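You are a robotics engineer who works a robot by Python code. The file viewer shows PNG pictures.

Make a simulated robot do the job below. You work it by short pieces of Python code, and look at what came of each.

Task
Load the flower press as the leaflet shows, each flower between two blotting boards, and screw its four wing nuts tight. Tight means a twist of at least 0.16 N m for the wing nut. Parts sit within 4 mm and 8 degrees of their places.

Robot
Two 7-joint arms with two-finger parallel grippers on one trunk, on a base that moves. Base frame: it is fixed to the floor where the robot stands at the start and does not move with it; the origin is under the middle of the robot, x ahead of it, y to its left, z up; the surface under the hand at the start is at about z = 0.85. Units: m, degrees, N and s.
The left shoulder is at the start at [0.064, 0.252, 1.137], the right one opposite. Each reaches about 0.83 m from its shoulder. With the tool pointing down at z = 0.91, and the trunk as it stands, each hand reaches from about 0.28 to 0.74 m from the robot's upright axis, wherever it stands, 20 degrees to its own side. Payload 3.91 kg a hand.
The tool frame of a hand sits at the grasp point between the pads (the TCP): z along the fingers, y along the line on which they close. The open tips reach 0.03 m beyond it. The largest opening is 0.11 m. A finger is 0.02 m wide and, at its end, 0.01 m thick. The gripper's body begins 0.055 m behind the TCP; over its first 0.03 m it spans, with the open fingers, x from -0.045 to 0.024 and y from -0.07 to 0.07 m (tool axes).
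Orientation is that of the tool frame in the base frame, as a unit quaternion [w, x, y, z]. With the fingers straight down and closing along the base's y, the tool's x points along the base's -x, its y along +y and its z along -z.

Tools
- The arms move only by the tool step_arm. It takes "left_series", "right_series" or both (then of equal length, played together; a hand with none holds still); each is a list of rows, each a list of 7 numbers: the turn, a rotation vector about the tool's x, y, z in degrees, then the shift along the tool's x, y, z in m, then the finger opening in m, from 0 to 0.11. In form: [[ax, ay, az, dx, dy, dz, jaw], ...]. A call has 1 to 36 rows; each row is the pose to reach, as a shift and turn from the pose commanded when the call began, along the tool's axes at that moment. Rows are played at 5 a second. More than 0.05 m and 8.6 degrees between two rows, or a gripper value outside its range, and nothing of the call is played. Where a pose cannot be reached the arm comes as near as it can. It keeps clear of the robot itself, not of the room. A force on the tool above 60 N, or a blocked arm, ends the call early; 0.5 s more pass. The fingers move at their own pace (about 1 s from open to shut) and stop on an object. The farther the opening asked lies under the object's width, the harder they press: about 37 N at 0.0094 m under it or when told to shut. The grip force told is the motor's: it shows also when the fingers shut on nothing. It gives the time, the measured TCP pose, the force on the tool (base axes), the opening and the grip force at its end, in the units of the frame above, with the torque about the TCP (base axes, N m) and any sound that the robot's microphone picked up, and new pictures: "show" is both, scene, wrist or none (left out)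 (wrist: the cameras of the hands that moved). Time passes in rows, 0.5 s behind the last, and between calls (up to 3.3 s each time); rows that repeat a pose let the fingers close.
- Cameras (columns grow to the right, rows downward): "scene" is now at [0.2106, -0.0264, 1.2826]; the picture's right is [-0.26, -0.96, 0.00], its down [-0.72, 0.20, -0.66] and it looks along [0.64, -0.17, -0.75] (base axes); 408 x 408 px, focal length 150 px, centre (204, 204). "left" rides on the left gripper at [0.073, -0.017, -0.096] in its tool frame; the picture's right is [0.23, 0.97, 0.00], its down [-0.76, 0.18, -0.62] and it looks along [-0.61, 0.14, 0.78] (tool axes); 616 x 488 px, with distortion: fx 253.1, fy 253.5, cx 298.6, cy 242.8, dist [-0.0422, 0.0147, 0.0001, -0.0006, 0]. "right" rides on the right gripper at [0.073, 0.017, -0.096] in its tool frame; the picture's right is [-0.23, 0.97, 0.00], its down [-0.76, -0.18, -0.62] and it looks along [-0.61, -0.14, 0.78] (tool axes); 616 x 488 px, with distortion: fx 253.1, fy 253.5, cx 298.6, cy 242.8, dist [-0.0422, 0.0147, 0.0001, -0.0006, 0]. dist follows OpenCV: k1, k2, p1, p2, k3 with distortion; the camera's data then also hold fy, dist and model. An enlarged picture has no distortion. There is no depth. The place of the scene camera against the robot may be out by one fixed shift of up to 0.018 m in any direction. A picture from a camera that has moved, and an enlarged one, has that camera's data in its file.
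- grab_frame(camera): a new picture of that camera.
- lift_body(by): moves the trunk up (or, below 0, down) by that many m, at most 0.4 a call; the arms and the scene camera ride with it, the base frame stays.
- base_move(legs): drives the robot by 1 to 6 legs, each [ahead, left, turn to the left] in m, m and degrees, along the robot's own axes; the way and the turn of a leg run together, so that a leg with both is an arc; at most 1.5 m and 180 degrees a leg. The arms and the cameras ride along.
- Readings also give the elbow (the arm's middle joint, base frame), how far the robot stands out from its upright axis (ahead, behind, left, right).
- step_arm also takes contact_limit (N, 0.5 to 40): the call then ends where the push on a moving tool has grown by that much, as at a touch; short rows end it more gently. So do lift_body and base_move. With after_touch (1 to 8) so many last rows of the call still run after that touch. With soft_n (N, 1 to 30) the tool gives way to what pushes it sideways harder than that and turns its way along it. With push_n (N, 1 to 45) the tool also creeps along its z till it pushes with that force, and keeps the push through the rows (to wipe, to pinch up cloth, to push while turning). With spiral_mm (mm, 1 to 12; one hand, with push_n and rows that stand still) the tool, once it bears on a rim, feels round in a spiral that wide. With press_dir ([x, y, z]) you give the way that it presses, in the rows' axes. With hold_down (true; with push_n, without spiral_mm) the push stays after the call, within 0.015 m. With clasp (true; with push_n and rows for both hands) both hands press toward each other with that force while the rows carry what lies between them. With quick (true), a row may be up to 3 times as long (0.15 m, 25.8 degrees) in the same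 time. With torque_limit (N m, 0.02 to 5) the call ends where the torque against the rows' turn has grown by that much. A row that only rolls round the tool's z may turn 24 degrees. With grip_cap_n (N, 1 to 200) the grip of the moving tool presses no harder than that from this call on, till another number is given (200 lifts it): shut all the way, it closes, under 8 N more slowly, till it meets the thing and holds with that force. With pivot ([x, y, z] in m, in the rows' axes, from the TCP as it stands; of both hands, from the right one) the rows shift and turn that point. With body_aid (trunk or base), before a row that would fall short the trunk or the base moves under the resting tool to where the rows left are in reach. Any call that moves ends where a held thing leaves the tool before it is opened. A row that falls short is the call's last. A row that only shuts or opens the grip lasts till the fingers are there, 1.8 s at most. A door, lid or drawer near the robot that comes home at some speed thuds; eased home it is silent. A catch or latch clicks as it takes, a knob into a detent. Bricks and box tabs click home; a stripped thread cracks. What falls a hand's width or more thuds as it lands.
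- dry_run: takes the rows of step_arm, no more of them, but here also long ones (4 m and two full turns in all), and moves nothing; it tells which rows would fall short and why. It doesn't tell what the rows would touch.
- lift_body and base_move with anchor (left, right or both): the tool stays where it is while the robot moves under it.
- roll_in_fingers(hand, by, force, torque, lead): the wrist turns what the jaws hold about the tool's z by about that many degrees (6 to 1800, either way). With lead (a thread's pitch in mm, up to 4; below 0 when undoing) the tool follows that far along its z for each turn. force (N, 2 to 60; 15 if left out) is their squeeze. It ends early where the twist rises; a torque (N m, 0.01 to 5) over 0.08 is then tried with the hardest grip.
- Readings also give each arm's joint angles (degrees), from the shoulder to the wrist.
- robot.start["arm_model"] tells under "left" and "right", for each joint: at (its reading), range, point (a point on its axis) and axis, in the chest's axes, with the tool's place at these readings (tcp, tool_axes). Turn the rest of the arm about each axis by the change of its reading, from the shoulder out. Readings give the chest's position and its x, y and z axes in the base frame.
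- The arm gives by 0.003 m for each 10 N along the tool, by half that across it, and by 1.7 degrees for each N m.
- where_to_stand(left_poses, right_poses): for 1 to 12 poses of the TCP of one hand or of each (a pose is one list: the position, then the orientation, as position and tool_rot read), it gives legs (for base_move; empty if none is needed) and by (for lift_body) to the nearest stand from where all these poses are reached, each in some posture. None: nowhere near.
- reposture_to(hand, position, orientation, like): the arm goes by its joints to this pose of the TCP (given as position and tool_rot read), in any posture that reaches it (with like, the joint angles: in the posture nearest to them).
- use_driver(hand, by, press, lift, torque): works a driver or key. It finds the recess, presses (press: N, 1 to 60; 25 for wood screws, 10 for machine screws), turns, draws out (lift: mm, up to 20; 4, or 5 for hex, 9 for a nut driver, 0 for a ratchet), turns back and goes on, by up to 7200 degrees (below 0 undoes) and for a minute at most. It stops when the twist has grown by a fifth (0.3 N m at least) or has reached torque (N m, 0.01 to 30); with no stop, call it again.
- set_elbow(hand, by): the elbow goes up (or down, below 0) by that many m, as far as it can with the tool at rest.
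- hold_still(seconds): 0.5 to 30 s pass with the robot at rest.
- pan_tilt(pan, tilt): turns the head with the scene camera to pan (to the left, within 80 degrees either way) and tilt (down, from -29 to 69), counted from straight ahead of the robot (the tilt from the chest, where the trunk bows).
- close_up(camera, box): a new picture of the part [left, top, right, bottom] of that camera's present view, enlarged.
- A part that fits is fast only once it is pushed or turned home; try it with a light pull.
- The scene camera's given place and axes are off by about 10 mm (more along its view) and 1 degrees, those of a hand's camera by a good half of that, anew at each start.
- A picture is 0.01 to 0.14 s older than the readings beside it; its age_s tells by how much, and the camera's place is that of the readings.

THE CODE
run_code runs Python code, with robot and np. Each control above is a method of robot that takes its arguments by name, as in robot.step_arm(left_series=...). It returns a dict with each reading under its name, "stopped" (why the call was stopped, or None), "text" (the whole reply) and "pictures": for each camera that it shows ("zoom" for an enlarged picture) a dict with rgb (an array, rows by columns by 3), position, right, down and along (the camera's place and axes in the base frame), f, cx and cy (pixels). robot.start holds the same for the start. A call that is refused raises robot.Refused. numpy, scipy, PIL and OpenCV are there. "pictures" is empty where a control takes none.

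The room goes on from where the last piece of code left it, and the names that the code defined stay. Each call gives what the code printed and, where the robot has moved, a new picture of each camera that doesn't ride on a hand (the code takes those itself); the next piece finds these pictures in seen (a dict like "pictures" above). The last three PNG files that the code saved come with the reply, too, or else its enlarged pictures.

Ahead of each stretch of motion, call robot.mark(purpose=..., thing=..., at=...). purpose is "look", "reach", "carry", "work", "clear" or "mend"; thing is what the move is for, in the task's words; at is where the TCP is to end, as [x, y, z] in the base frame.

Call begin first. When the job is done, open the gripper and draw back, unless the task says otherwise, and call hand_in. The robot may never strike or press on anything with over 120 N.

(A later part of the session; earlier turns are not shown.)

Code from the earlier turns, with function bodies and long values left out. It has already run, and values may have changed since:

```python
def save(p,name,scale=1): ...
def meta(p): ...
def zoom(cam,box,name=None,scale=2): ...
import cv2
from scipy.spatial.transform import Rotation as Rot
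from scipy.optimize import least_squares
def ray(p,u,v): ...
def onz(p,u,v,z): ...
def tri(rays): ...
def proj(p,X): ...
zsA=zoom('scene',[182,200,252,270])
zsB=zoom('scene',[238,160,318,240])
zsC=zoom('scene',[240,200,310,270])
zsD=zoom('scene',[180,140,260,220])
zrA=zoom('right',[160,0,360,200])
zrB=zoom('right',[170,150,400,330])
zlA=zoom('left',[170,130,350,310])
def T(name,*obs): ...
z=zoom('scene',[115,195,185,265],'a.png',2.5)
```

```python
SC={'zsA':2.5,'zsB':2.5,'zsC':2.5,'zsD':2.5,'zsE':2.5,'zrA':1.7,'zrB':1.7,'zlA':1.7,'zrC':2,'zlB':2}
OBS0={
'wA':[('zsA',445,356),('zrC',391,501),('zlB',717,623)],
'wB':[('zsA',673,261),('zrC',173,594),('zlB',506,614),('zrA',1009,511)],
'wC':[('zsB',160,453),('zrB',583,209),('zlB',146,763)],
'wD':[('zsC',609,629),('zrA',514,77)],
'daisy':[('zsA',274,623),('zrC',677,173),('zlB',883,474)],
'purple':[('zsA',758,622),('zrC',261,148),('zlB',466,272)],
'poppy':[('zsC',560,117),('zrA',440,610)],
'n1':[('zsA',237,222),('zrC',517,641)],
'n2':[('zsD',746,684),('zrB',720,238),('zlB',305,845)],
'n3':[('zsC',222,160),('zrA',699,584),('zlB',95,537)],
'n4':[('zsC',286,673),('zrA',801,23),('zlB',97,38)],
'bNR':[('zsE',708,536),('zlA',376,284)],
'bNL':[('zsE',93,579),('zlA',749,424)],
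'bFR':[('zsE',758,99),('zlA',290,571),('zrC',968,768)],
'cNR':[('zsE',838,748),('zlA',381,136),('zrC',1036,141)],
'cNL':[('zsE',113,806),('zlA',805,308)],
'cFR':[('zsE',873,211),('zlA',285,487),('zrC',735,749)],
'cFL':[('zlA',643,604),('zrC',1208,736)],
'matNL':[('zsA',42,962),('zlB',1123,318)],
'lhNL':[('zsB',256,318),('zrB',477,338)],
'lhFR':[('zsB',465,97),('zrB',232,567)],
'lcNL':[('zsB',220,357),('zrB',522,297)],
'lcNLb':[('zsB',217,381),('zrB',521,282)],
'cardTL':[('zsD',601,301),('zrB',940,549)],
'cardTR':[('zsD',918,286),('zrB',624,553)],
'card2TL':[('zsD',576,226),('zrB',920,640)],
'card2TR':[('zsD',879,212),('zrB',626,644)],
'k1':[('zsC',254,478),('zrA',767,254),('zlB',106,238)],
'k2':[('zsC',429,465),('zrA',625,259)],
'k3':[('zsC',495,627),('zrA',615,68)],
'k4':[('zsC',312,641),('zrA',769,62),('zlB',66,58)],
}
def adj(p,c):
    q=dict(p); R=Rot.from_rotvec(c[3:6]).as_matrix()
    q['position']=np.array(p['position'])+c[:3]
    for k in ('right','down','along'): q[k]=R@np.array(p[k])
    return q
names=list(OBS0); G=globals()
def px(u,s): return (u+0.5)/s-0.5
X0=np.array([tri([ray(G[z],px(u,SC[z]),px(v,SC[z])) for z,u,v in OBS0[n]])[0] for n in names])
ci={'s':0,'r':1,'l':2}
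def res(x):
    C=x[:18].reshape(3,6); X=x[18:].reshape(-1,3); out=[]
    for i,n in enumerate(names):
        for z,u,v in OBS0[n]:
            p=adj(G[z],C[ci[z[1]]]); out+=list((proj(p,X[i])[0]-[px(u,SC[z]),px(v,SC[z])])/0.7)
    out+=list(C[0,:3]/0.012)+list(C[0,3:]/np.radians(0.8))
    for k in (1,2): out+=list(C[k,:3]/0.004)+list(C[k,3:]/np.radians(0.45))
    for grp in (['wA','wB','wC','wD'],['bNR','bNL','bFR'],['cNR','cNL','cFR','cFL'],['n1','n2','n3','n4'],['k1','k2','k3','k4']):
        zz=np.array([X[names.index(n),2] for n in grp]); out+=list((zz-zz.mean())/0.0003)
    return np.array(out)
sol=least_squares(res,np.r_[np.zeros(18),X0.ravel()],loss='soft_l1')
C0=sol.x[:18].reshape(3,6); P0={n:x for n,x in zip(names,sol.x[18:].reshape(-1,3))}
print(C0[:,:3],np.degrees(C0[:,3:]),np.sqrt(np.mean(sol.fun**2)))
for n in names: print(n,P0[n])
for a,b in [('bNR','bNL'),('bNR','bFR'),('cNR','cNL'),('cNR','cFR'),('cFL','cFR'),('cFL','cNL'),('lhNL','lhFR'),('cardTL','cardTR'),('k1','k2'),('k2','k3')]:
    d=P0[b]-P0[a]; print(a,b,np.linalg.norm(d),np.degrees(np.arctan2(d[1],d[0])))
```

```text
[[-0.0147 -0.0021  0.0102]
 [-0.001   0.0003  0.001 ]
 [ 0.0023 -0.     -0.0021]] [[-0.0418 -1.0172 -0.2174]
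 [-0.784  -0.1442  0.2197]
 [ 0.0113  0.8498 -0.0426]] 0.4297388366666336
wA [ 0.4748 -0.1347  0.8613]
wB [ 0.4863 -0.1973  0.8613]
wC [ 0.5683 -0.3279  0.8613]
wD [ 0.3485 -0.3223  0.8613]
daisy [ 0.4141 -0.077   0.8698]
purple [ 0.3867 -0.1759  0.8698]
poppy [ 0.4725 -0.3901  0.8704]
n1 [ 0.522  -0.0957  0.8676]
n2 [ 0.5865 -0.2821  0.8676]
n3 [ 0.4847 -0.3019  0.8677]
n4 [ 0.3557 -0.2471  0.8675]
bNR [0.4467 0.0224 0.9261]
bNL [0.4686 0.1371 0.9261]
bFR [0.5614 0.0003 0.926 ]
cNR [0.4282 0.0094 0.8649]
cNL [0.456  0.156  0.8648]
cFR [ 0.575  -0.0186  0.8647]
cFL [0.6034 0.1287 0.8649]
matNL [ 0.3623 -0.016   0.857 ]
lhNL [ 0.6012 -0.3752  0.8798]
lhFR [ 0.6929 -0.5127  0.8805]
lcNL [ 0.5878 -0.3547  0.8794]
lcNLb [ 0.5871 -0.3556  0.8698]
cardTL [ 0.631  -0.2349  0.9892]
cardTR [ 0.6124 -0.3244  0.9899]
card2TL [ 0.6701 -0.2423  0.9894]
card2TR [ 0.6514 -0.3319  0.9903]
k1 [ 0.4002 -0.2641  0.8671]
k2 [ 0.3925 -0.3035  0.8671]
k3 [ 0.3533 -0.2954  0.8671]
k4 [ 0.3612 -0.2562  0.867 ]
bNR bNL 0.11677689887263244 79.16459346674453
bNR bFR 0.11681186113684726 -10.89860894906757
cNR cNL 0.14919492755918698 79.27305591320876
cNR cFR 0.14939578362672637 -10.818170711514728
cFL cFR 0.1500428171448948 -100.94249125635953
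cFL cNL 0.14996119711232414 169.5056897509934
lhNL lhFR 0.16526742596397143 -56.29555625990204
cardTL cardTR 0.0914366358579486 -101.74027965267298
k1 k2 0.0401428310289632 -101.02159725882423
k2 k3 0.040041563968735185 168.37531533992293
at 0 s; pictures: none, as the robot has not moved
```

```python
TH=np.radians(-10.9); U=np.array([np.cos(TH),np.sin(TH),0]); V=np.array([-np.sin(TH),np.cos(TH),0]); Z=np.array([0,0,1.])
O=(P0['bNL']+P0['bFR'])/2; O[2]=0
def uv(X): X=np.array(X)-O; return np.array([X@U,X@V,X[2]])
def xy(u,v,z): return O+u*U+v*V+z*Z
print(O)
for n in names: print(n,uv(P0[n]))
def A(z): return adj(G[z],C0[ci[z[1]]])
def pz(z,u,v,h): s=SC.get(z,1); return uv(onz(A(z),px(u,s),px(v,s),h))
print('blotter tops')
for (l,r_) in [((123,508),(485,489)),((122,412),(464,395)),((121,327),(444,312)),((119,250),(428,236)),((118,180),(412,166)),((117,115),(398,102))]:
    print(pz('zsD',*l,0.9895),pz('zsD',*r_,0.9895))
print('card tops')
for (l,r_) in [((601,301),(918,286)),((576,226),(879,212)),((554,157),(843,145)),((534,95),(811,83))]:
    print(pz('zsD',*l,0.9895),pz('zsD',*r_,0.9895))
print('rack feet', pz('zsD',175,856,0.86),pz('zsD',441,838,0.86),pz('zsD',582,651,0.86),pz('zsD',820,637,0.86))
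print('mat front',pz('zsA',42,962,0.859),pz('zsC',0,898,0.859),pz('zsC',1019,815,0.859))
print('table front',pz('zsA',700,988,0.855),pz('zsC',0,950,0.855),pz('zsC',1019,868,0.855))
print('table right',pz('zsB',1019,868,0.855),pz('zsB',672,350,0.855),'mat right',pz('zsB',1019,912,0.859),pz('zsB',648,365,0.859))
print('table back',pz('zsD',30,400,0.855),pz('zrB',555,585,0.855),pz('zrB',190,588,0.855))
print('lid',pz('zsB',672,331,0.88),pz('zsB',492,70,0.88),pz('zrB',542,588,0.88))
print('leaflet foot',pz('zsE',876,70,0.857),pz('zsE',262,102,0.857))
z=zoom('scene',[0,0,408,408],'a.png',2.5)
```

```text
[0.515  0.0687 0.    ]
wA [-0.001  -0.2074  0.8613]
wB [ 0.0222 -0.2667  0.8613]
wC [ 0.1274 -0.3794  0.8613]
wD [-0.0895 -0.4155  0.8613]
daisy [-0.0715 -0.1622  0.8698]
purple [-0.0797 -0.2644  0.8698]
poppy [ 0.045  -0.4586  0.8704]
n1 [ 0.038  -0.1602  0.8676]
n2 [ 0.1366 -0.331   0.8676]
n3 [ 0.0403 -0.3697  0.8677]
n4 [-0.0967 -0.3403  0.8675]
bNR [-0.0583 -0.0584  0.9261]
bNL [-0.0585  0.0584  0.9261]
bFR [ 0.0585 -0.0584  0.926 ]
cNR [-0.074  -0.0747  0.8649]
cNL [-0.0744  0.0745  0.8648]
cFR [ 0.0754 -0.0744  0.8647]
cFL [0.0755 0.0756 0.8649]
matNL [-0.1339 -0.1121  0.857 ]
lhNL [ 0.1687 -0.4197  0.8798]
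lhFR [ 0.2847 -0.5373  0.8805]
lcNL [ 0.1516 -0.402   0.8794]
lcNLb [ 0.1511 -0.403   0.8698]
cardTL [ 0.1713 -0.2762  0.9892]
cardTR [ 0.17   -0.3676  0.9899]
card2TL [ 0.2111 -0.2761  0.9894]
card2TR [ 0.2097 -0.3676  0.9903]
k1 [-0.0498 -0.3485  0.8671]
k2 [-0.0499 -0.3887  0.8671]
k3 [-0.0899 -0.3882  0.8671]
k4 [-0.0896 -0.3482  0.867 ]
blotter tops
[ 0.0888 -0.1392  0.9895] [ 0.0886 -0.231   0.9895]
[ 0.1294 -0.1395  0.9895] [ 0.1292 -0.2312  0.9895]
[ 0.1694 -0.1399  0.9895] [ 0.169  -0.2309  0.9895]
[ 0.2095 -0.1399  0.9895] [ 0.2093 -0.2314  0.9895]
[ 0.2496 -0.1402  0.9895] [ 0.2501 -0.2314  0.9895]
[ 0.2905 -0.1404  0.9895] [ 0.291  -0.2317  0.9895]
card tops
[ 0.1707 -0.2761  0.9895] [ 0.1704 -0.3679  0.9895]
[ 0.211  -0.276   0.9895] [ 0.2108 -0.3681  0.9895]
[ 0.2517 -0.2763  0.9895] [ 0.2511 -0.3681  0.9895]
[ 0.2918 -0.2765  0.9895] [ 0.2918 -0.3685  0.9895]
rack feet [ 0.0851 -0.145   0.86  ] [ 0.0856 -0.2256  0.86  ] [ 0.1642 -0.2829  0.86  ] [ 0.1642 -0.3634  0.86  ]
mat front [-0.1345 -0.1123  0.859 ] [-0.135  -0.2715  0.859 ] [-0.1353 -0.4822  0.859 ]
table front [-0.1485 -0.2401  0.855 ] [-0.1436 -0.2701  0.855 ] [-0.1444 -0.4791  0.855 ]
table right [-0.0419 -0.5669  0.855 ] [ 0.1683 -0.572   0.855 ] mat right [-0.0572 -0.5551  0.859 ] [ 0.1574 -0.5566  0.859 ]
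table back [ 0.3285 -0.0969  0.855 ] [ 0.3265 -0.4002  0.855 ] [ 0.3244 -0.5732  0.855 ]
lid [ 0.1509 -0.5526  0.88  ] [ 0.3019 -0.5551  0.88  ] [ 0.3017 -0.4038  0.88  ]
leaflet foot [ 0.1334 -0.0714  0.857 ] [0.1353 0.0958 0.857 ]
at 0 s; pictures: a.png
```

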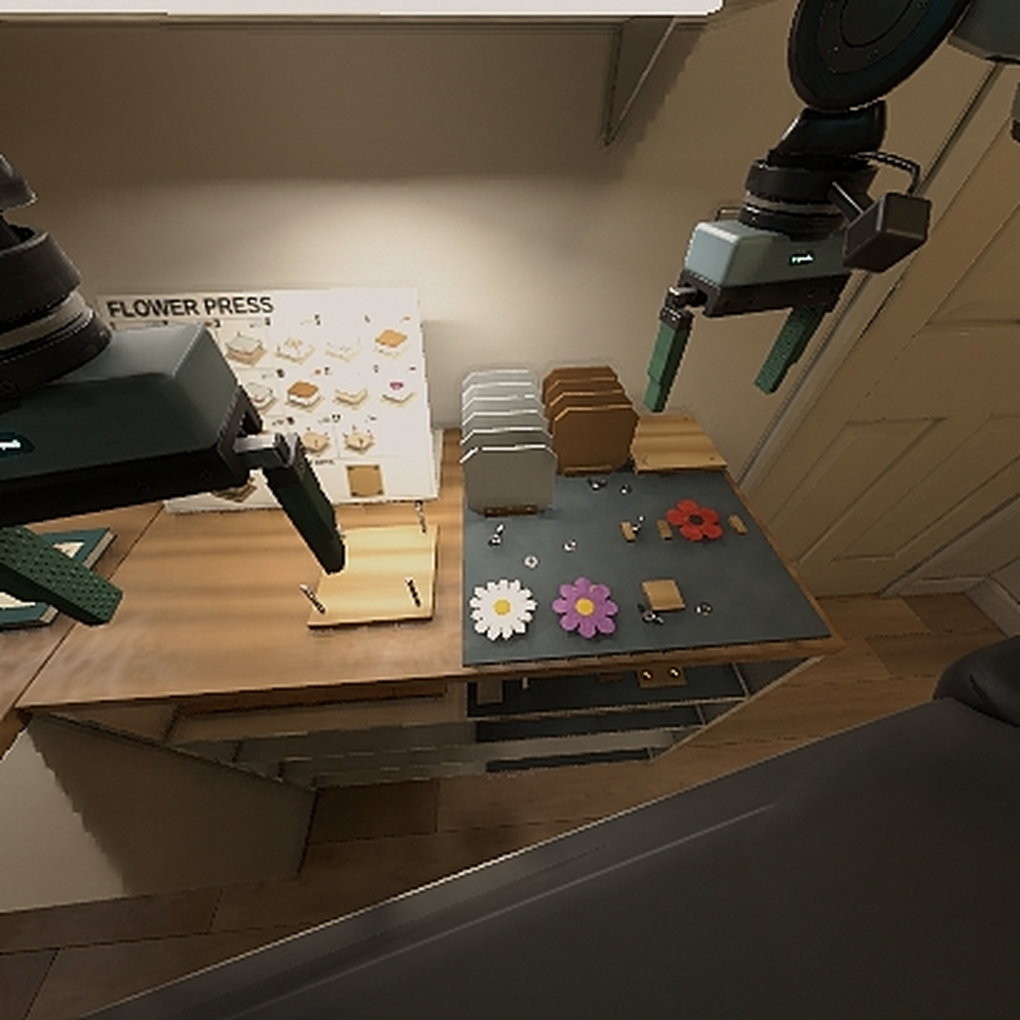

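```python
zsF=zoom('scene',[215,0,345,130],'a.png',2.5)
zsG=zoom('scene',[250,130,408,288],'b.png',2.5)
zrD=zoom('right',[0,100,320,400],'c.png',2)
```

```text
at 0 s; pictures: a.png, b.png, c.png
```

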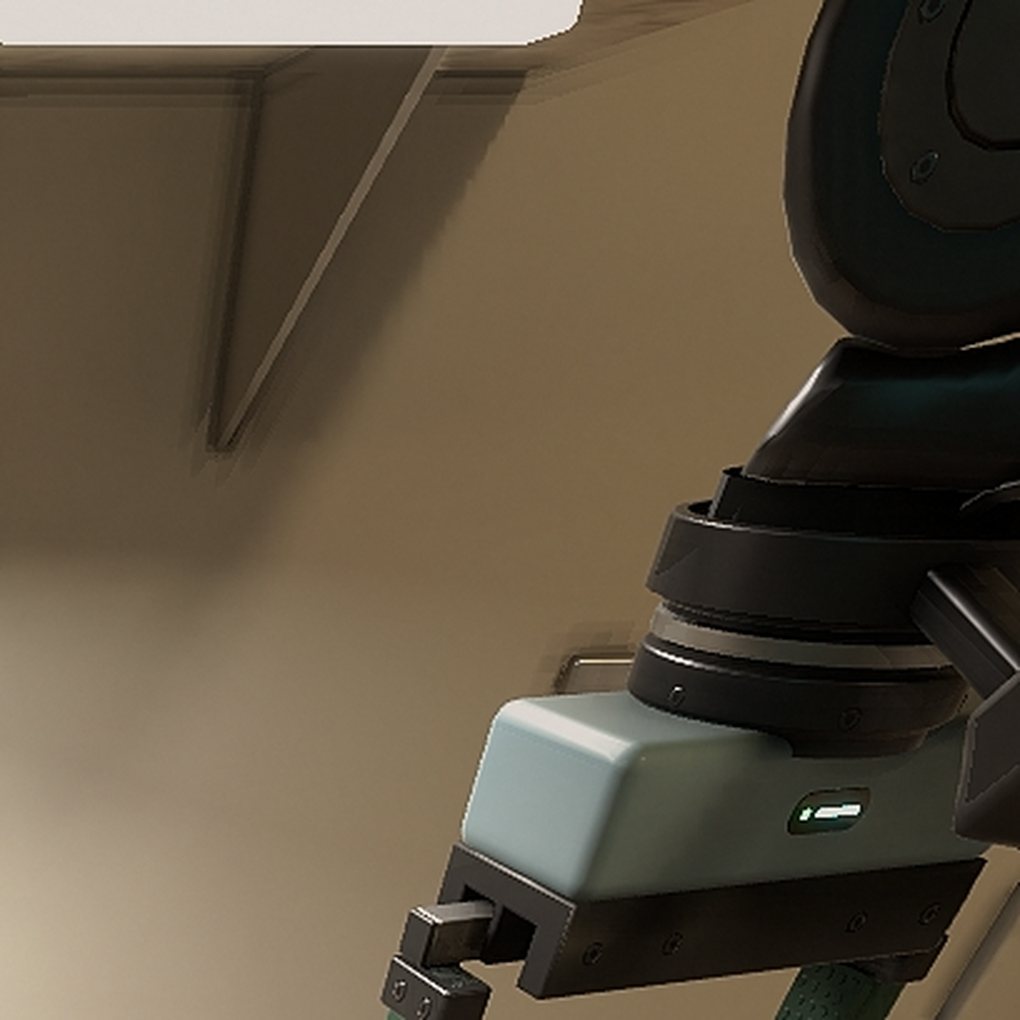

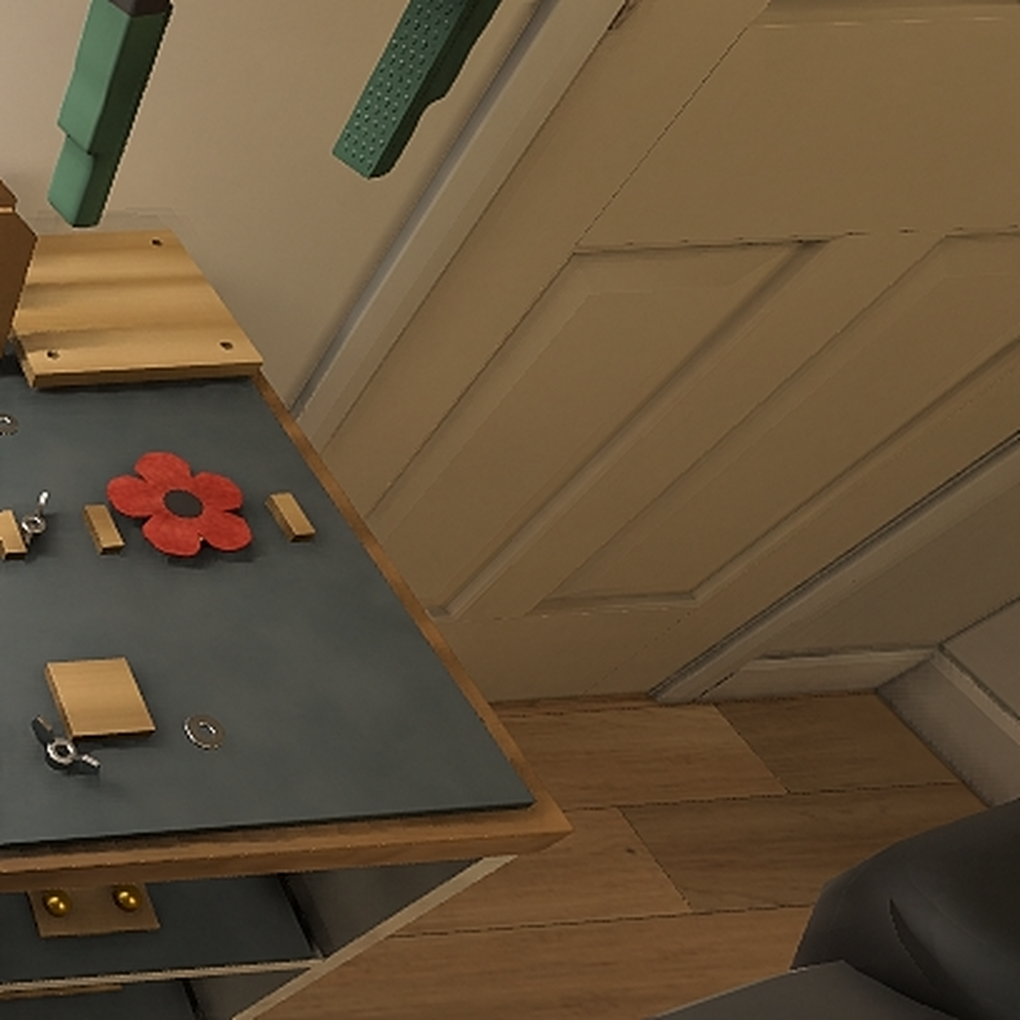

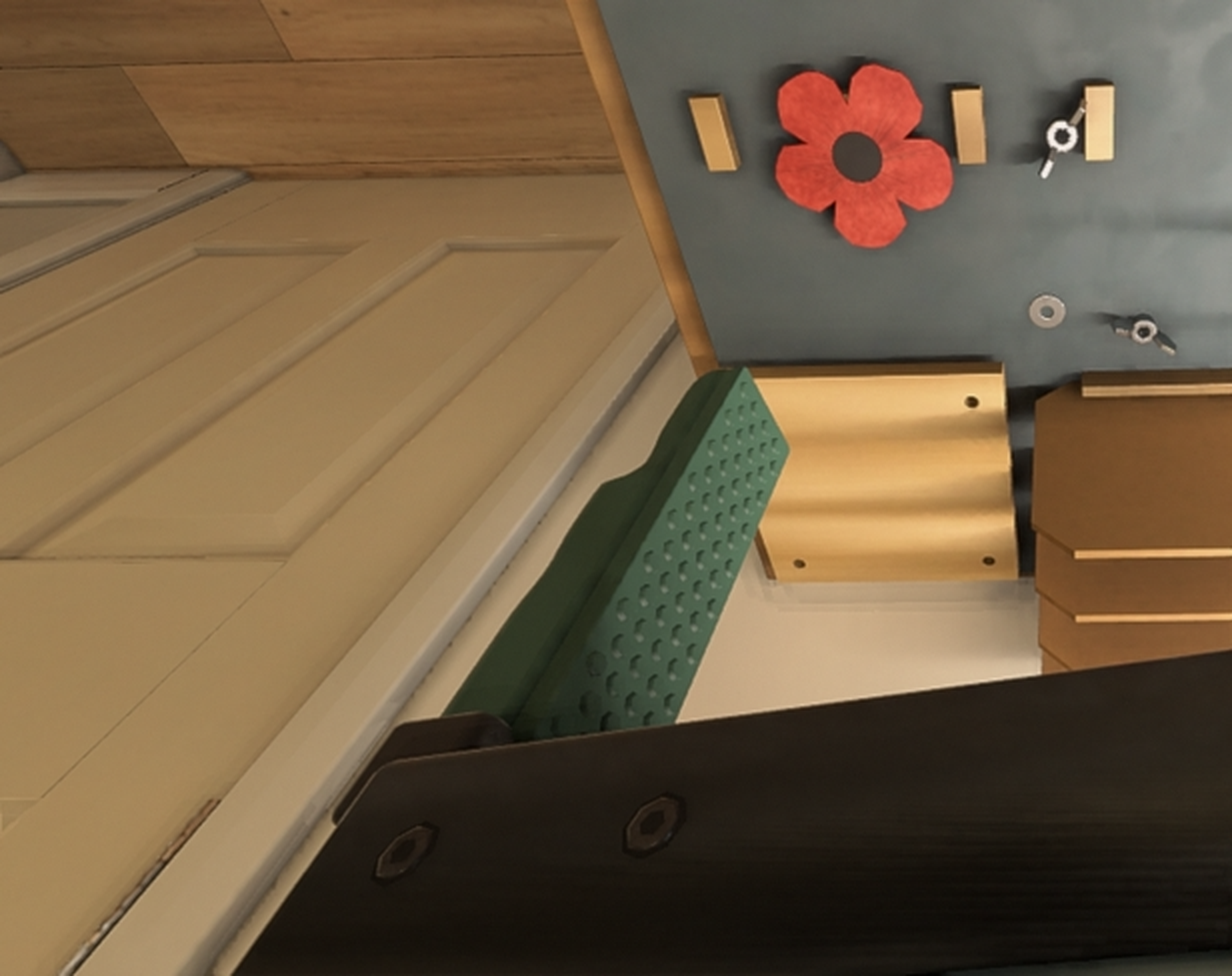

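```python
SC.update(zsF=2.5,zsG=2.5,zrD=2)
print('skirt corner',pz('zsG',878,690,0),pz('zrD',20,176,0))
print('door corner',pz('zsG',650,694,0),pz('zrD',252,178,0))
print('plank joint',pz('zsG',620,808,0),pz('zrD',124,66,0))
def TT(*obs):
    X,e=tri([ray(A(z),px(u,SC.get(z,1)),px(v,SC.get(z,1))) for z,u,v in obs]); return uv(X),np.round(e,4)
print('panel',TT(('zsG',577,252),('zrD',287,557)))
print('panel low',TT(('zsG',693,597),('zrD',197,249)))
print('hinge',TT(('zsG',611,28),('zrD',217,800)))
def onu(p,u,v,uu):
    o,d=ray(p,u,v); t=(uu-(o-O)@U)/(d@U); return o+t*d
for w in (0.35,0.40,0.45):
    print(w,'bracket foot',uv(onu(A('zsF'),218/2.5,448/2.5,w)),'top',uv(onu(A('zsF'),262/2.5,72/2.5,w)),'shelf back corner',uv(onu(A('zsF'),527/2.5,72/2.5,w)))
for w in (0.1,0.15,0.2,0.25):
    print(w,'lamp',uv(onu(A('zsF'),100/2.5,44/2.5,w)),'shelf side',uv(onu(A('zsF'),750/2.5,0/2.5,w)))
# gripper body corners on the right hand: the face toward the camera lies at tool x=+0.024 => base x = tcp-0.024
tcp=np.array(robot.start['right_position'])
def onx(p,u,v,x):
    o,d=ray(p,u,v); return o+d*(x-o[0])/d[0]
for n,(u,v) in dict(b1=(540,997),b2=(575,903),b3=(985,860),b4=(945,935)).items():
    print(n,onx(A('zsF'),u/2.5,v/2.5,tcp[0]-0.02)-tcp)
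```

```text
skirt corner [ 0.3028 -1.9647  0.    ] [ 0.3075 -1.9783  0.    ]
door corner [ 0.3245 -1.6206  0.    ] [ 0.322  -1.6197  0.    ]
plank joint [ 0.162  -1.4505  0.    ] [ 0.1614 -1.6974  0.    ]
panel (array([ 0.3401, -0.9511,  0.8104]), array([0., 0.]))
panel low (array([ 0.3229, -1.4744,  0.2688]), array([0.0008, 0.0008]))
hinge (array([ 0.3201, -0.8209,  1.0112]), array([0.0002, 0.0002]))
0.35 bracket foot [ 0.35   -0.3297  1.2548] top [ 0.35   -0.3275  1.3467] shelf back corner [ 0.35   -0.4208  1.3469]
0.4 bracket foot [ 0.4    -0.3432  1.2518] top [ 0.4    -0.3408  1.3509] shelf back corner [ 0.4    -0.4413  1.3511]
0.45 bracket foot [ 0.45   -0.3567  1.2489] top [ 0.45   -0.3541  1.3551] shelf back corner [ 0.45   -0.4618  1.3553]
0.1 lamp [ 0.1    -0.2263  1.3292] shelf side [ 0.1    -0.3622  1.3352]
0.15 lamp [ 0.15   -0.2352  1.3338] shelf side [ 0.15   -0.3883  1.3406]
0.2 lamp [ 0.2    -0.2441  1.3384] shelf side [ 0.2    -0.4144  1.346 ]
0.25 lamp [ 0.25   -0.253   1.3431] shelf side [ 0.25   -0.4405  1.3513]
b1 [-0.02    0.0544  0.0579]
b2 [-0.02    0.0544  0.0775]
b3 [-0.02   -0.0581  0.077 ]
b4 [-0.02   -0.0594  0.0606]
at 0 s; pictures: none, as the robot has not moved
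```

```python
import time
def q2R(q): return Rot.from_quat([q[1],q[2],q[3],q[0]]).as_matrix()
def R2q(R): q=Rot.from_matrix(R).as_quat(); return [float(q[3]),float(q[0]),float(q[1]),float(q[2])]
def frame(x,z):
    z=np.array(z,float); z/=np.linalg.norm(z); x=np.array(x,float); x=x-z*(x@z); x/=np.linalg.norm(x); return np.stack([x,np.cross(z,x),z],1)
def Rsheet(pitch,side=1):  # pitch: degrees below horizontal, tool pointing along +U
    a=np.radians(pitch); return frame(side*V,np.cos(a)*U-np.sin(a)*Z)
def pose(p,R): return [float(a) for a in p]+R2q(R)
ST=robot.start
def rel(p0,R0,p,R,jaw):
    return [float(a) for a in np.degrees(Rot.from_matrix(R0.T@R).as_rotvec())]+[float(a) for a in R0.T@(np.array(p)-p0)]+[float(jaw)]
pR=np.array(ST['right_position']); RR=q2R(ST['right_tool_rot'])
for side in (1,-1):
  for nm,p,R in [('card1',xy(0.17,-0.322,1.005),Rsheet(90,side)),('card3',xy(0.25,-0.322,1.005),Rsheet(90,side)),('card4',xy(0.283,-0.322,1.005),Rsheet(75,side)),('bl5',xy(0.25,-0.185,1.005),Rsheet(90,side)),('bl6',xy(0.283,-0.185,1.005),Rsheet(75,side)),('lay',xy(-0.08,0,0.902),Rsheet(14,side))]:
    r=robot.dry_run(right_series=[rel(pR,RR,p,R,0.02)]); print(side,nm,r['text'])
```

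```text
1 card1 every row is in reach
1 card3 right hand would fall short: row 1 (row 1: joint 2 at its end (1 is at the shoulder); short by 0.068 m and 25.0 degrees; another posture of the arm reaches the last pose; with body_aid the robot looks for a place from which the rows are in reach)
1 card4 right hand would fall short: row 1 (row 1: joint 2 at its end (1 is at the shoulder); short by 0.051 m and 16.0 degrees; another posture of the arm reaches the last pose; with body_aid the robot looks for a place from which the rows are in reach)
1 bl5 right hand would fall short: row 1 (row 1: joint 2 at its end (1 is at the shoulder); short by 0.157 m and 47.0 degrees; no clear posture reaches the last pose from here; it does with the base 0.1 m ahead and 0.0 to the left; it does with the tool turned by [17.0, -25.0, 0.0] degrees about the base axes; with body_aid the robot looks for a place from which the rows are in reach)
1 bl6 right hand would fall short: row 1 (row 1: joint 2 at its end (1 is at the shoulder); short by 0.15 m and 42.0 degrees; no clear posture reaches the last pose from here; it does with the base 0.1 m ahead and 0.0 to the left; it does with the tool turned by [16.0, -25.0, 5.0] degrees about the base axes; with body_aid the robot looks for a place from which the rows are in reach)
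1 lay right hand would fall short: row 1 (row 1: joint 1, 2 at its end (1 is at the shoulder); short by 0.184 m and 49.0 degrees; another posture of the arm reaches the last pose; with body_aid the robot looks for a place from which the rows are in reach)
-1 card1 every row is in reach
-1 card3 right hand would fall short: row 1 (row 1: joint 2 at its end (1 is at the shoulder); short by 0.068 m and 20.0 degrees; another posture of the arm reaches the last pose; with body_aid the robot looks for a place from which the rows are in reach)
-1 card4 right hand would fall short: row 1 (row 1: joint 2 at its end (1 is at the shoulder); short by 0.063 m and 16.0 degrees; another posture of the arm reaches the last pose; with body_aid the robot looks for a place from which the rows are in reach)
-1 bl5 right hand would fall short: row 1 (row 1: joint 2 at its end (1 is at the shoulder); short by 0.158 m and 38.0 degrees; no clear posture reaches the last pose from here; it does with the base 0.1 m ahead and 0.0 to the left; it does with the tool turned by [-6.0, -29.0, 0.0] degrees about the base axes; with body_aid the robot looks for a place from which the rows are in reach)
-1 bl6 right hand would fall short: row 1 (row 1: joint 2 at its end (1 is at the shoulder); short by 0.17 m and 38.0 degrees; no clear posture reaches the last pose from here; it does with the base 0.1 m ahead and 0.0 to the left; it does with the tool turned by [-6.0, -29.0, 0.0] degrees about the base axes; with body_aid the robot looks for a place from which the rows are in reach)
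-1 lay right hand would fall short: row 1 (row 1: joint 2 at its end (1 is at the shoulder); short by 0.282 m and 67.0 degrees; another posture of the arm reaches the last pose; with body_aid the robot looks for a place from which the rows are in reach)
at 0 s; pictures: scene
```

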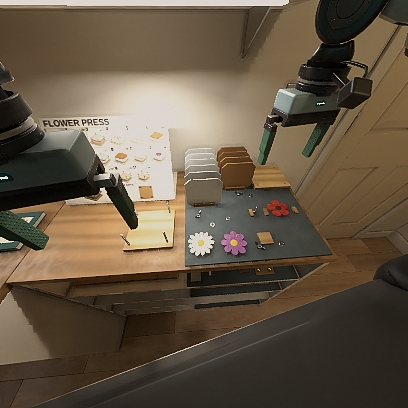

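```python
AM=robot.start['arm_model']
def fk(hand,q,chest=None,full=False):
    m=AM[hand]; cp,cR=chest if chest is not None else CH
    R=np.eye(3); t=np.zeros(3); pts=[]; axs=[]
    for i in range(7):
        a=np.array(m['axis'][i]); a=a/np.linalg.norm(a); p=np.array(m['point'][i])
        pts.append(cp+cR@(R@p+t)); axs.append(cR@R@a)
        Ri=Rot.from_rotvec(a*np.radians(q[i]-m['at'][i])).as_matrix()
        t=R@(p-Ri@p)+t; R=R@Ri
    P=cp+cR@(R@np.array(m['tcp'])+t); Rt=cR@R@np.array(m['tool_axes']).T
    return (P,Rt,np.array(pts),np.array(axs)) if full else (P,Rt)
def chest_of(r): return np.array(r['chest position']),np.array(r['chest axes']).T
CH=chest_of(ST)
for h in ('left','right'):
    P,Rt,pts,_=fk(h,ST[h+'_joint angles'],full=True); print(P,ST[h+'_position']); print(Rt); print(pts)
allp=[pose(xy(0.17,-0.322,1.005),Rsheet(90)),pose(xy(0.25,-0.322,1.02),Rsheet(90)),pose(xy(0.283,-0.322,1.02),Rsheet(75)),pose(xy(0.25,-0.185,1.02),Rsheet(90)),pose(xy(0.283,-0.185,1.02),Rsheet(75)),pose(xy(-0.08,0,0.902),Rsheet(14)),pose(xy(-0.08,0,0.99),Rsheet(14))]
print(robot.where_to_stand(right_poses=allp)['text'])
for p in allp: print(robot.where_to_stand(right_poses=[p])['text'])
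print(robot.where_to_stand(right_poses=[pose([0.6,-0.25,0.6],Rsheet(90))])['text'])
print(robot.where_to_stand(right_poses=[pose([0.85,-0.25,0.9],Rsheet(90))])['text'])
```

```text
[0.353  0.0952 1.1293] [0.354, 0.0961, 1.1302]
[[-1.     -0.0011 -0.0004]
 [-0.0011  1.      0.0003]
 [ 0.0004  0.0003 -1.    ]]
[[0.0638 0.1815 1.1365]
 [0.0638 0.2515 1.1365]
 [0.1538 0.2939 1.1444]
 [0.3737 0.3692 1.1787]
 [0.3863 0.2812 1.2304]
 [0.3531 0.0952 1.3192]
 [0.353  0.0952 1.2643]]
[ 0.4533 -0.2992  1.1272] [0.4533, -0.2989, 1.127]
[[-1.      0.0006  0.0003]
 [ 0.0005  1.     -0.0008]
 [-0.0003 -0.0007 -1.    ]]
[[ 0.0638 -0.1825  1.1365]
 [ 0.0638 -0.2525  1.1365]
 [ 0.0971 -0.3236  1.1982]
 [ 0.2017 -0.476   1.3431]
 [ 0.2939 -0.4308  1.3471]
 [ 0.4533 -0.2991  1.3171]
 [ 0.4533 -0.2991  1.2621]]
legs: [[0.0, 0.0, 60.0]]
by: 0.1
legs: [[0.0, 0.0, 15.0]]
by: 0.0
legs: [[0.0, -0.075, 0.0], [0.0, 0.0, 30.0]]
by: 0.0
legs: [[0.0, 0.0, 30.0]]
by: 0.0
legs: [[0.075, 0.15, 0.0], [0.0, 0.0, 30.0]]
by: 0.0
legs: [[0.075, 0.15, 0.0], [0.0, 0.0, 15.0]]
by: 0.0
legs: [[-0.075, 0.15, 0.0]]
by: -0.1
legs: [[-0.075, 0.15, 0.0]]
by: 0.0
legs: []
by: -0.3
legs: [[0.0, -0.15, 0.0], [0.0, 0.0, 60.0]]
by: -0.1
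at 0 s; pictures: scene
```

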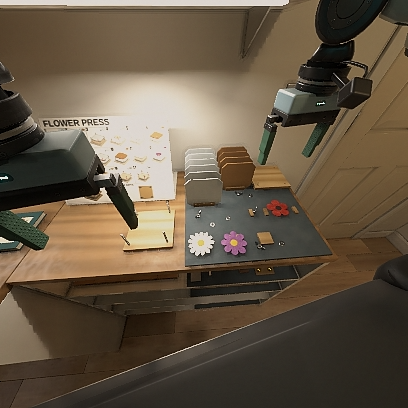

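```python
zsH=zoom('scene',[0,230,178,408],'a.png',2.5)
zsI=zoom('scene',[150,220,338,408],'b.png',2.5)
zlC=zoom('left',[200,0,616,330],'c.png',2)
SC.update(zsH=2.5,zsI=2.5,zlC=2)
```

```text
at 0 s; pictures: a.png, b.png, c.png
```

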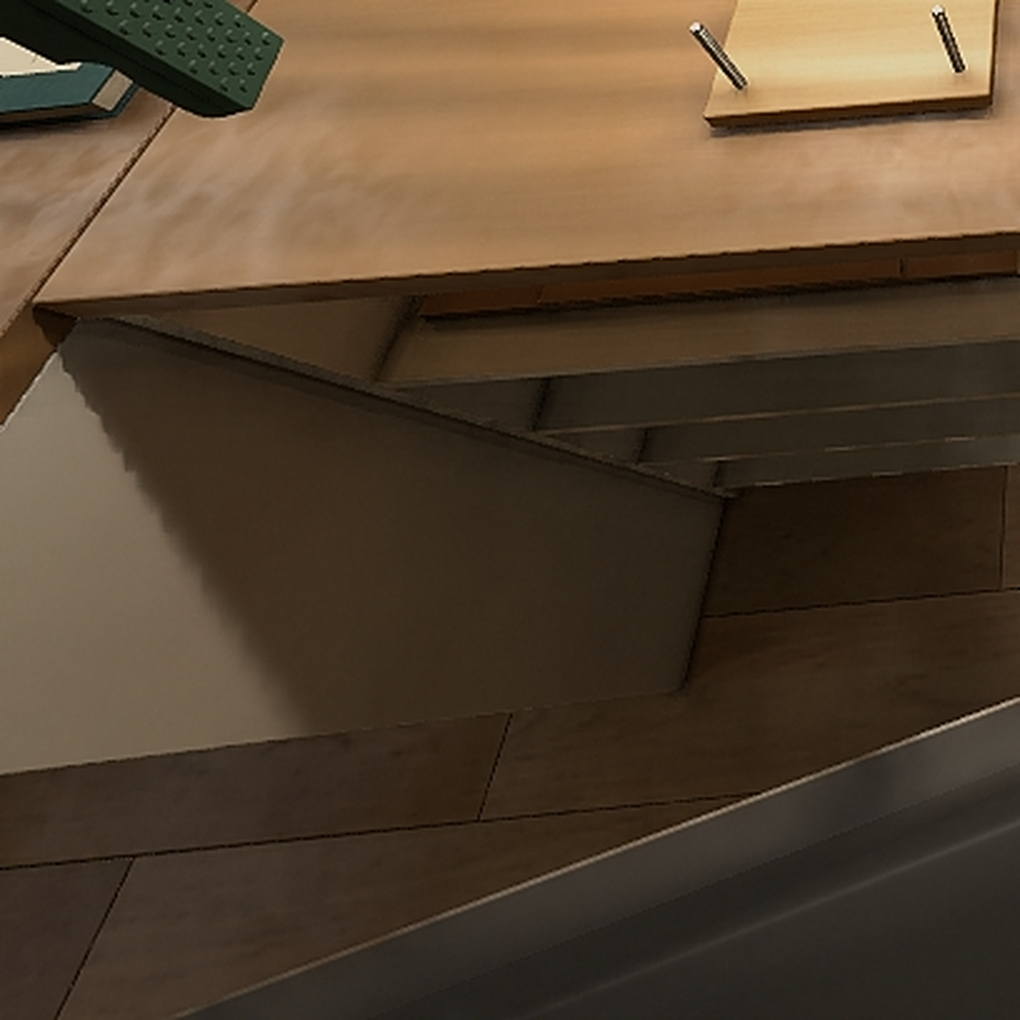

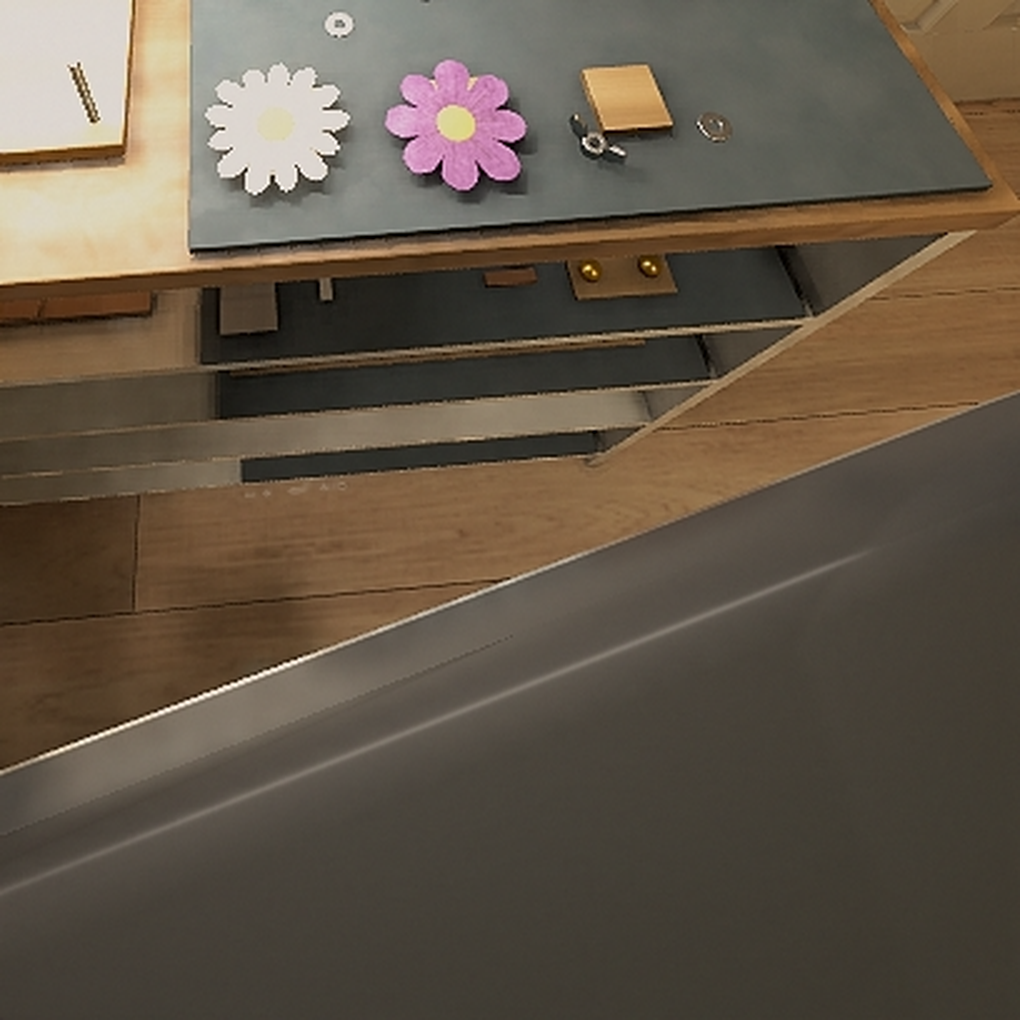

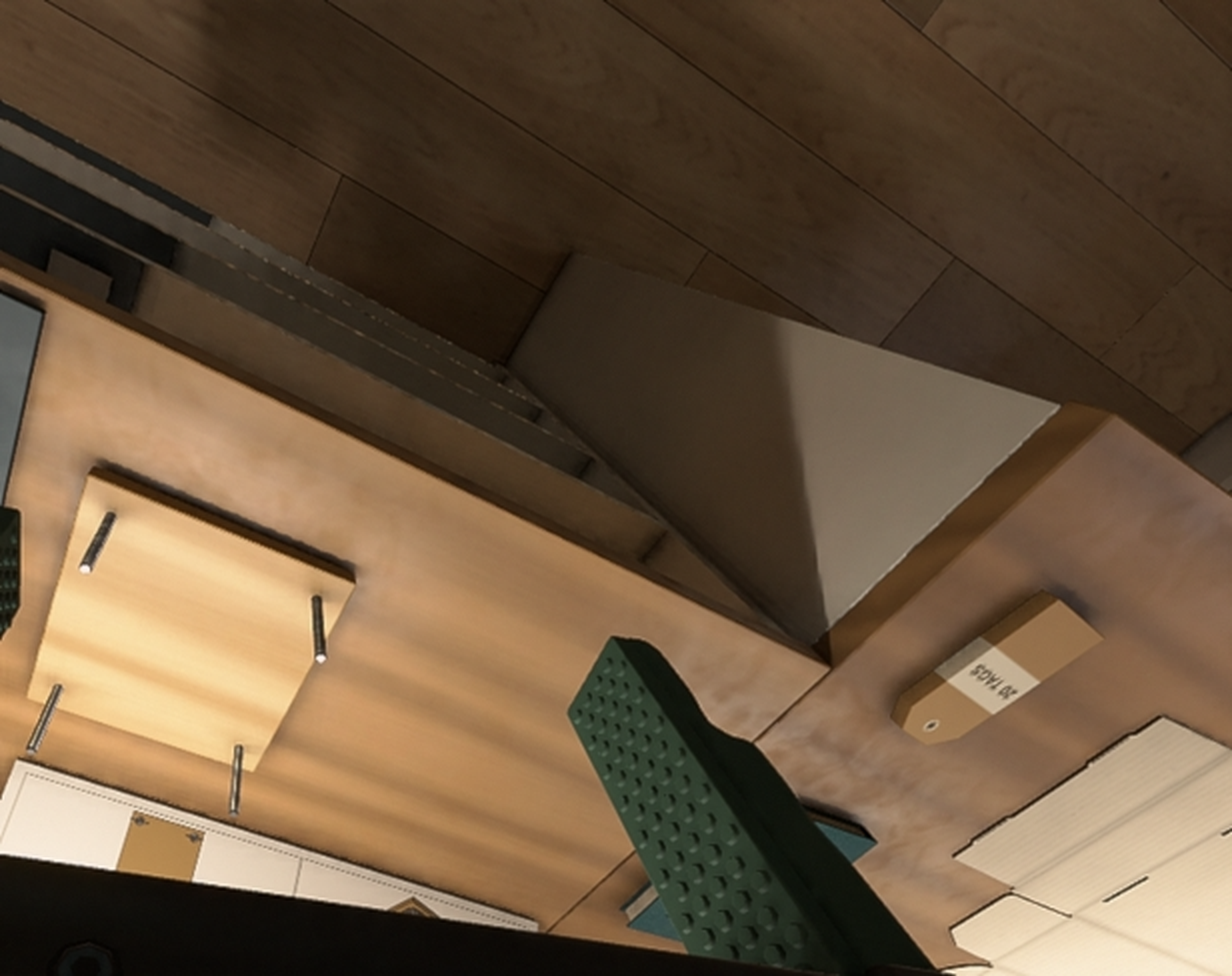

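```python
print('counter corner',pz('zlC',1114,415,0.855),pz('zlC',831,666,0.855),pz('zsH',35,303,0.855),'table front',pz('zsH',1019,232,0.855),pz('zlC',300,413,0.855))
print('floor',pz('zsH',681,688,0),pz('zlC',572,253,0),pz('zsH',722,499,0),pz('zsI',597,461,0))
print('robot axis',uv([0,0,0]))
def ik(hand,P,Rt,q0,chest=None,w=0.02,qref=None):
    lo,hi=np.array(AM[hand]['range']).T
    qref=q0 if qref is None else qref
    def f(q):
        p,R=fk(hand,q,chest)
        return np.r_[(p-P)*1000,np.degrees(Rot.from_matrix(R@Rt.T).as_rotvec())*3,(q-qref)*w]
    s=least_squares(f,np.clip(q0,lo+1.01,hi-1.01),bounds=(lo+1,hi-1),max_nfev=60)
    return s.x,float(np.linalg.norm(s.fun[:6]))
# closed-form sweep over the elbow's swivel
def chest_at(x,y,psi,dz=0):
    Rz=Rot.from_euler('z',psi,degrees=True).as_matrix(); c0=chest_of(ST)
    return (np.array([x,y,dz])+Rz@c0[0],Rz@c0[1])
rng=np.random.default_rng(0)
def sols(hand,P,Rt,chest,n=14):
    lo,hi=np.array(AM[hand]['range']).T; out=[]
    for k in range(n):
        q0=lo+(hi-lo)*(0.15+0.7*rng.random(7)); q0[1]=rng.uniform(0,60)
        q,e=ik(hand,P,Rt,q0,chest,w=0.002)
        if e<1: out.append(q)
    return out
t=time.time()
ch=chest_at(0,0,25)
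for nm,p,R in [('card1',xy(0.17,-0.322,1.005),Rsheet(90)),('bl6',xy(0.283,-0.185,1.005),Rsheet(75)),('lay',xy(-0.08,0,0.902),Rsheet(14))]:
    print(nm)
    for q in sols('right',p,R,ch):
        pts=fk('right',q,ch,True)[2]; print(np.round(q),uv(pts[3]))
print(time.time()-t)
```

```text
counter corner [-0.3021  0.3742  0.855 ] [-0.1388  0.3686  0.855 ] [-0.1381  0.3668  0.855 ] table front [-0.1435 -0.0919  0.855 ] [-0.141   0.0106  0.855 ]
floor [-0.296   0.3796  0.    ] [-0.2935  0.3796  0.    ] [-0.1316  0.3796  0.    ] [-0.1378 -0.5685  0.    ]
robot axis [-0.4927 -0.1649  0.    ]
card1
[  5. 138. -11.  98. 139. -55. 122.] [-0.0647 -0.4466  1.3519]
[  72.   72.  -24.   98.   80. -114.  142.] [-0.028  -0.5261  1.0751]
[ 104.   -7.   65.   98.  -80. -114.   41.] [-0.0367 -0.1266  1.075 ]
[ -9. 104.  36.  98. 101. -88. 142.] [-0.0436 -0.5447  1.2016]
[  4. 113.  14.  98. -70.  77. -41.] [-0.0503 -0.5304  1.2524]
[  72.   72.  -24.   98.   80. -114.  142.] [-0.028  -0.5261  1.0751]
[  6. 135.  -8.  98. -46.  58. -54.] [-0.063  -0.4621  1.3411]
[  3. 111.  17.  98. 108. -79. 139.] [-0.049  -0.5342  1.2427]
[  6. 118.   7.  98. -65.  73. -43.] [-0.0534 -0.5194  1.275 ]
[-36. 100.  69.  98. -85.  95. -37.] [-0.039  -0.5472  1.1651]
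[  72.   72.  -24.   98.   80. -114.  142.] [-0.028  -0.5261  1.0751]
[  72.   72.  -24.   98. -101.  114.  -38.] [-0.028  -0.5261  1.0749]
bl6
[  87.   37.  -18.   73.   33. -114.  126.] [ 0.0224 -0.3409  1.0264]
[105. -10.  60.  73. -64. -98.  72.] [-0.0464 -0.1136  1.0806]
[  98.   -5.   47.   73.  129.  106. -104.] [-0.0365 -0.1374  1.0472]
[ 138.  -12.  115.   73. -111.  -63.   70.] [-0.0619 -0.1154  1.2429]
[ 108.   54.  -66.   73. -112.   95.  -39.] [ 0.032 -0.407  1.116]
[103.  52. -57.  73.  63. -99. 140.] [ 0.0319 -0.4002  1.0982]
[  87.   37.  -18.   73.   33. -114.  126.] [ 0.0224 -0.3409  1.0264]
[  96.   -3.   43.   73.  -47. -108.   78.] [-0.0329 -0.1467  1.038 ]
[ 108.   53.  -65.   73. -113.   96.  -39.] [ 0.032  -0.4064  1.1142]
[ 150.   -2.  139.   73. -139.  -49.   81.] [-0.0532 -0.1671  1.3006]
[  91.    4.   31.   73.  -33. -114.   86.] [-0.0212 -0.1805  1.0147]
[  99.   50.  -50.   73. -121.  102.  -42.] [ 0.0314 -0.3941  1.0857]
[ 136.  -12.  112.   73.   72.   65. -111.] [-0.0623 -0.1111  1.2346]
lay
[ 29.  -5. -48. 118. -76. -92. 147.] [-0.2957 -0.2731  0.8076]
[ 130.  -12. -138.  118. -118.  114.   80.] [-0.0883 -0.0735  1.1907]
[ 13. -22. -36. 118.  91.  67. -36.] [-0.4144 -0.246   0.8373]
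[ 15. -20. -37. 118.  92.  70. -36.] [-0.4016 -0.2506  0.8312]
[ 19. -15. -40. 118. -84. -77. 144.] [-0.3698 -0.26    0.8193]
[  36.    1.  -54.  118.  -71. -101.  150.] [-0.2458 -0.2757  0.8105]
[ 13. -22. -36. 118.  91.  67. -36.] [-0.4144 -0.246   0.8373]
[ 18. -16. -39. 118.  95.  75. -36.] [-0.3779 -0.2579  0.8219]
[ 13. -22. -36. 118.  91.  68. -36.] [-0.4131 -0.2464  0.8367]
[ 20. -14. -41. 118.  96.  78. -36.] [-0.3644 -0.2614  0.8178]
[ 13. -22. -36. 118.  91.  67. -36.] [-0.4144 -0.246   0.8373]
[ 13. -22. -36. 118.  91.  67. -36.] [-0.4144 -0.246   0.8373]
[ 13. -22. -36. 118.  91.  67. -36.] [-0.4144 -0.246   0.8373]
[ 13. -22. -36. 118.  91.  67. -36.] [-0.4144 -0.246   0.8373]
12.664100885391235
at 0 s; pictures: none, as the robot has not moved
```

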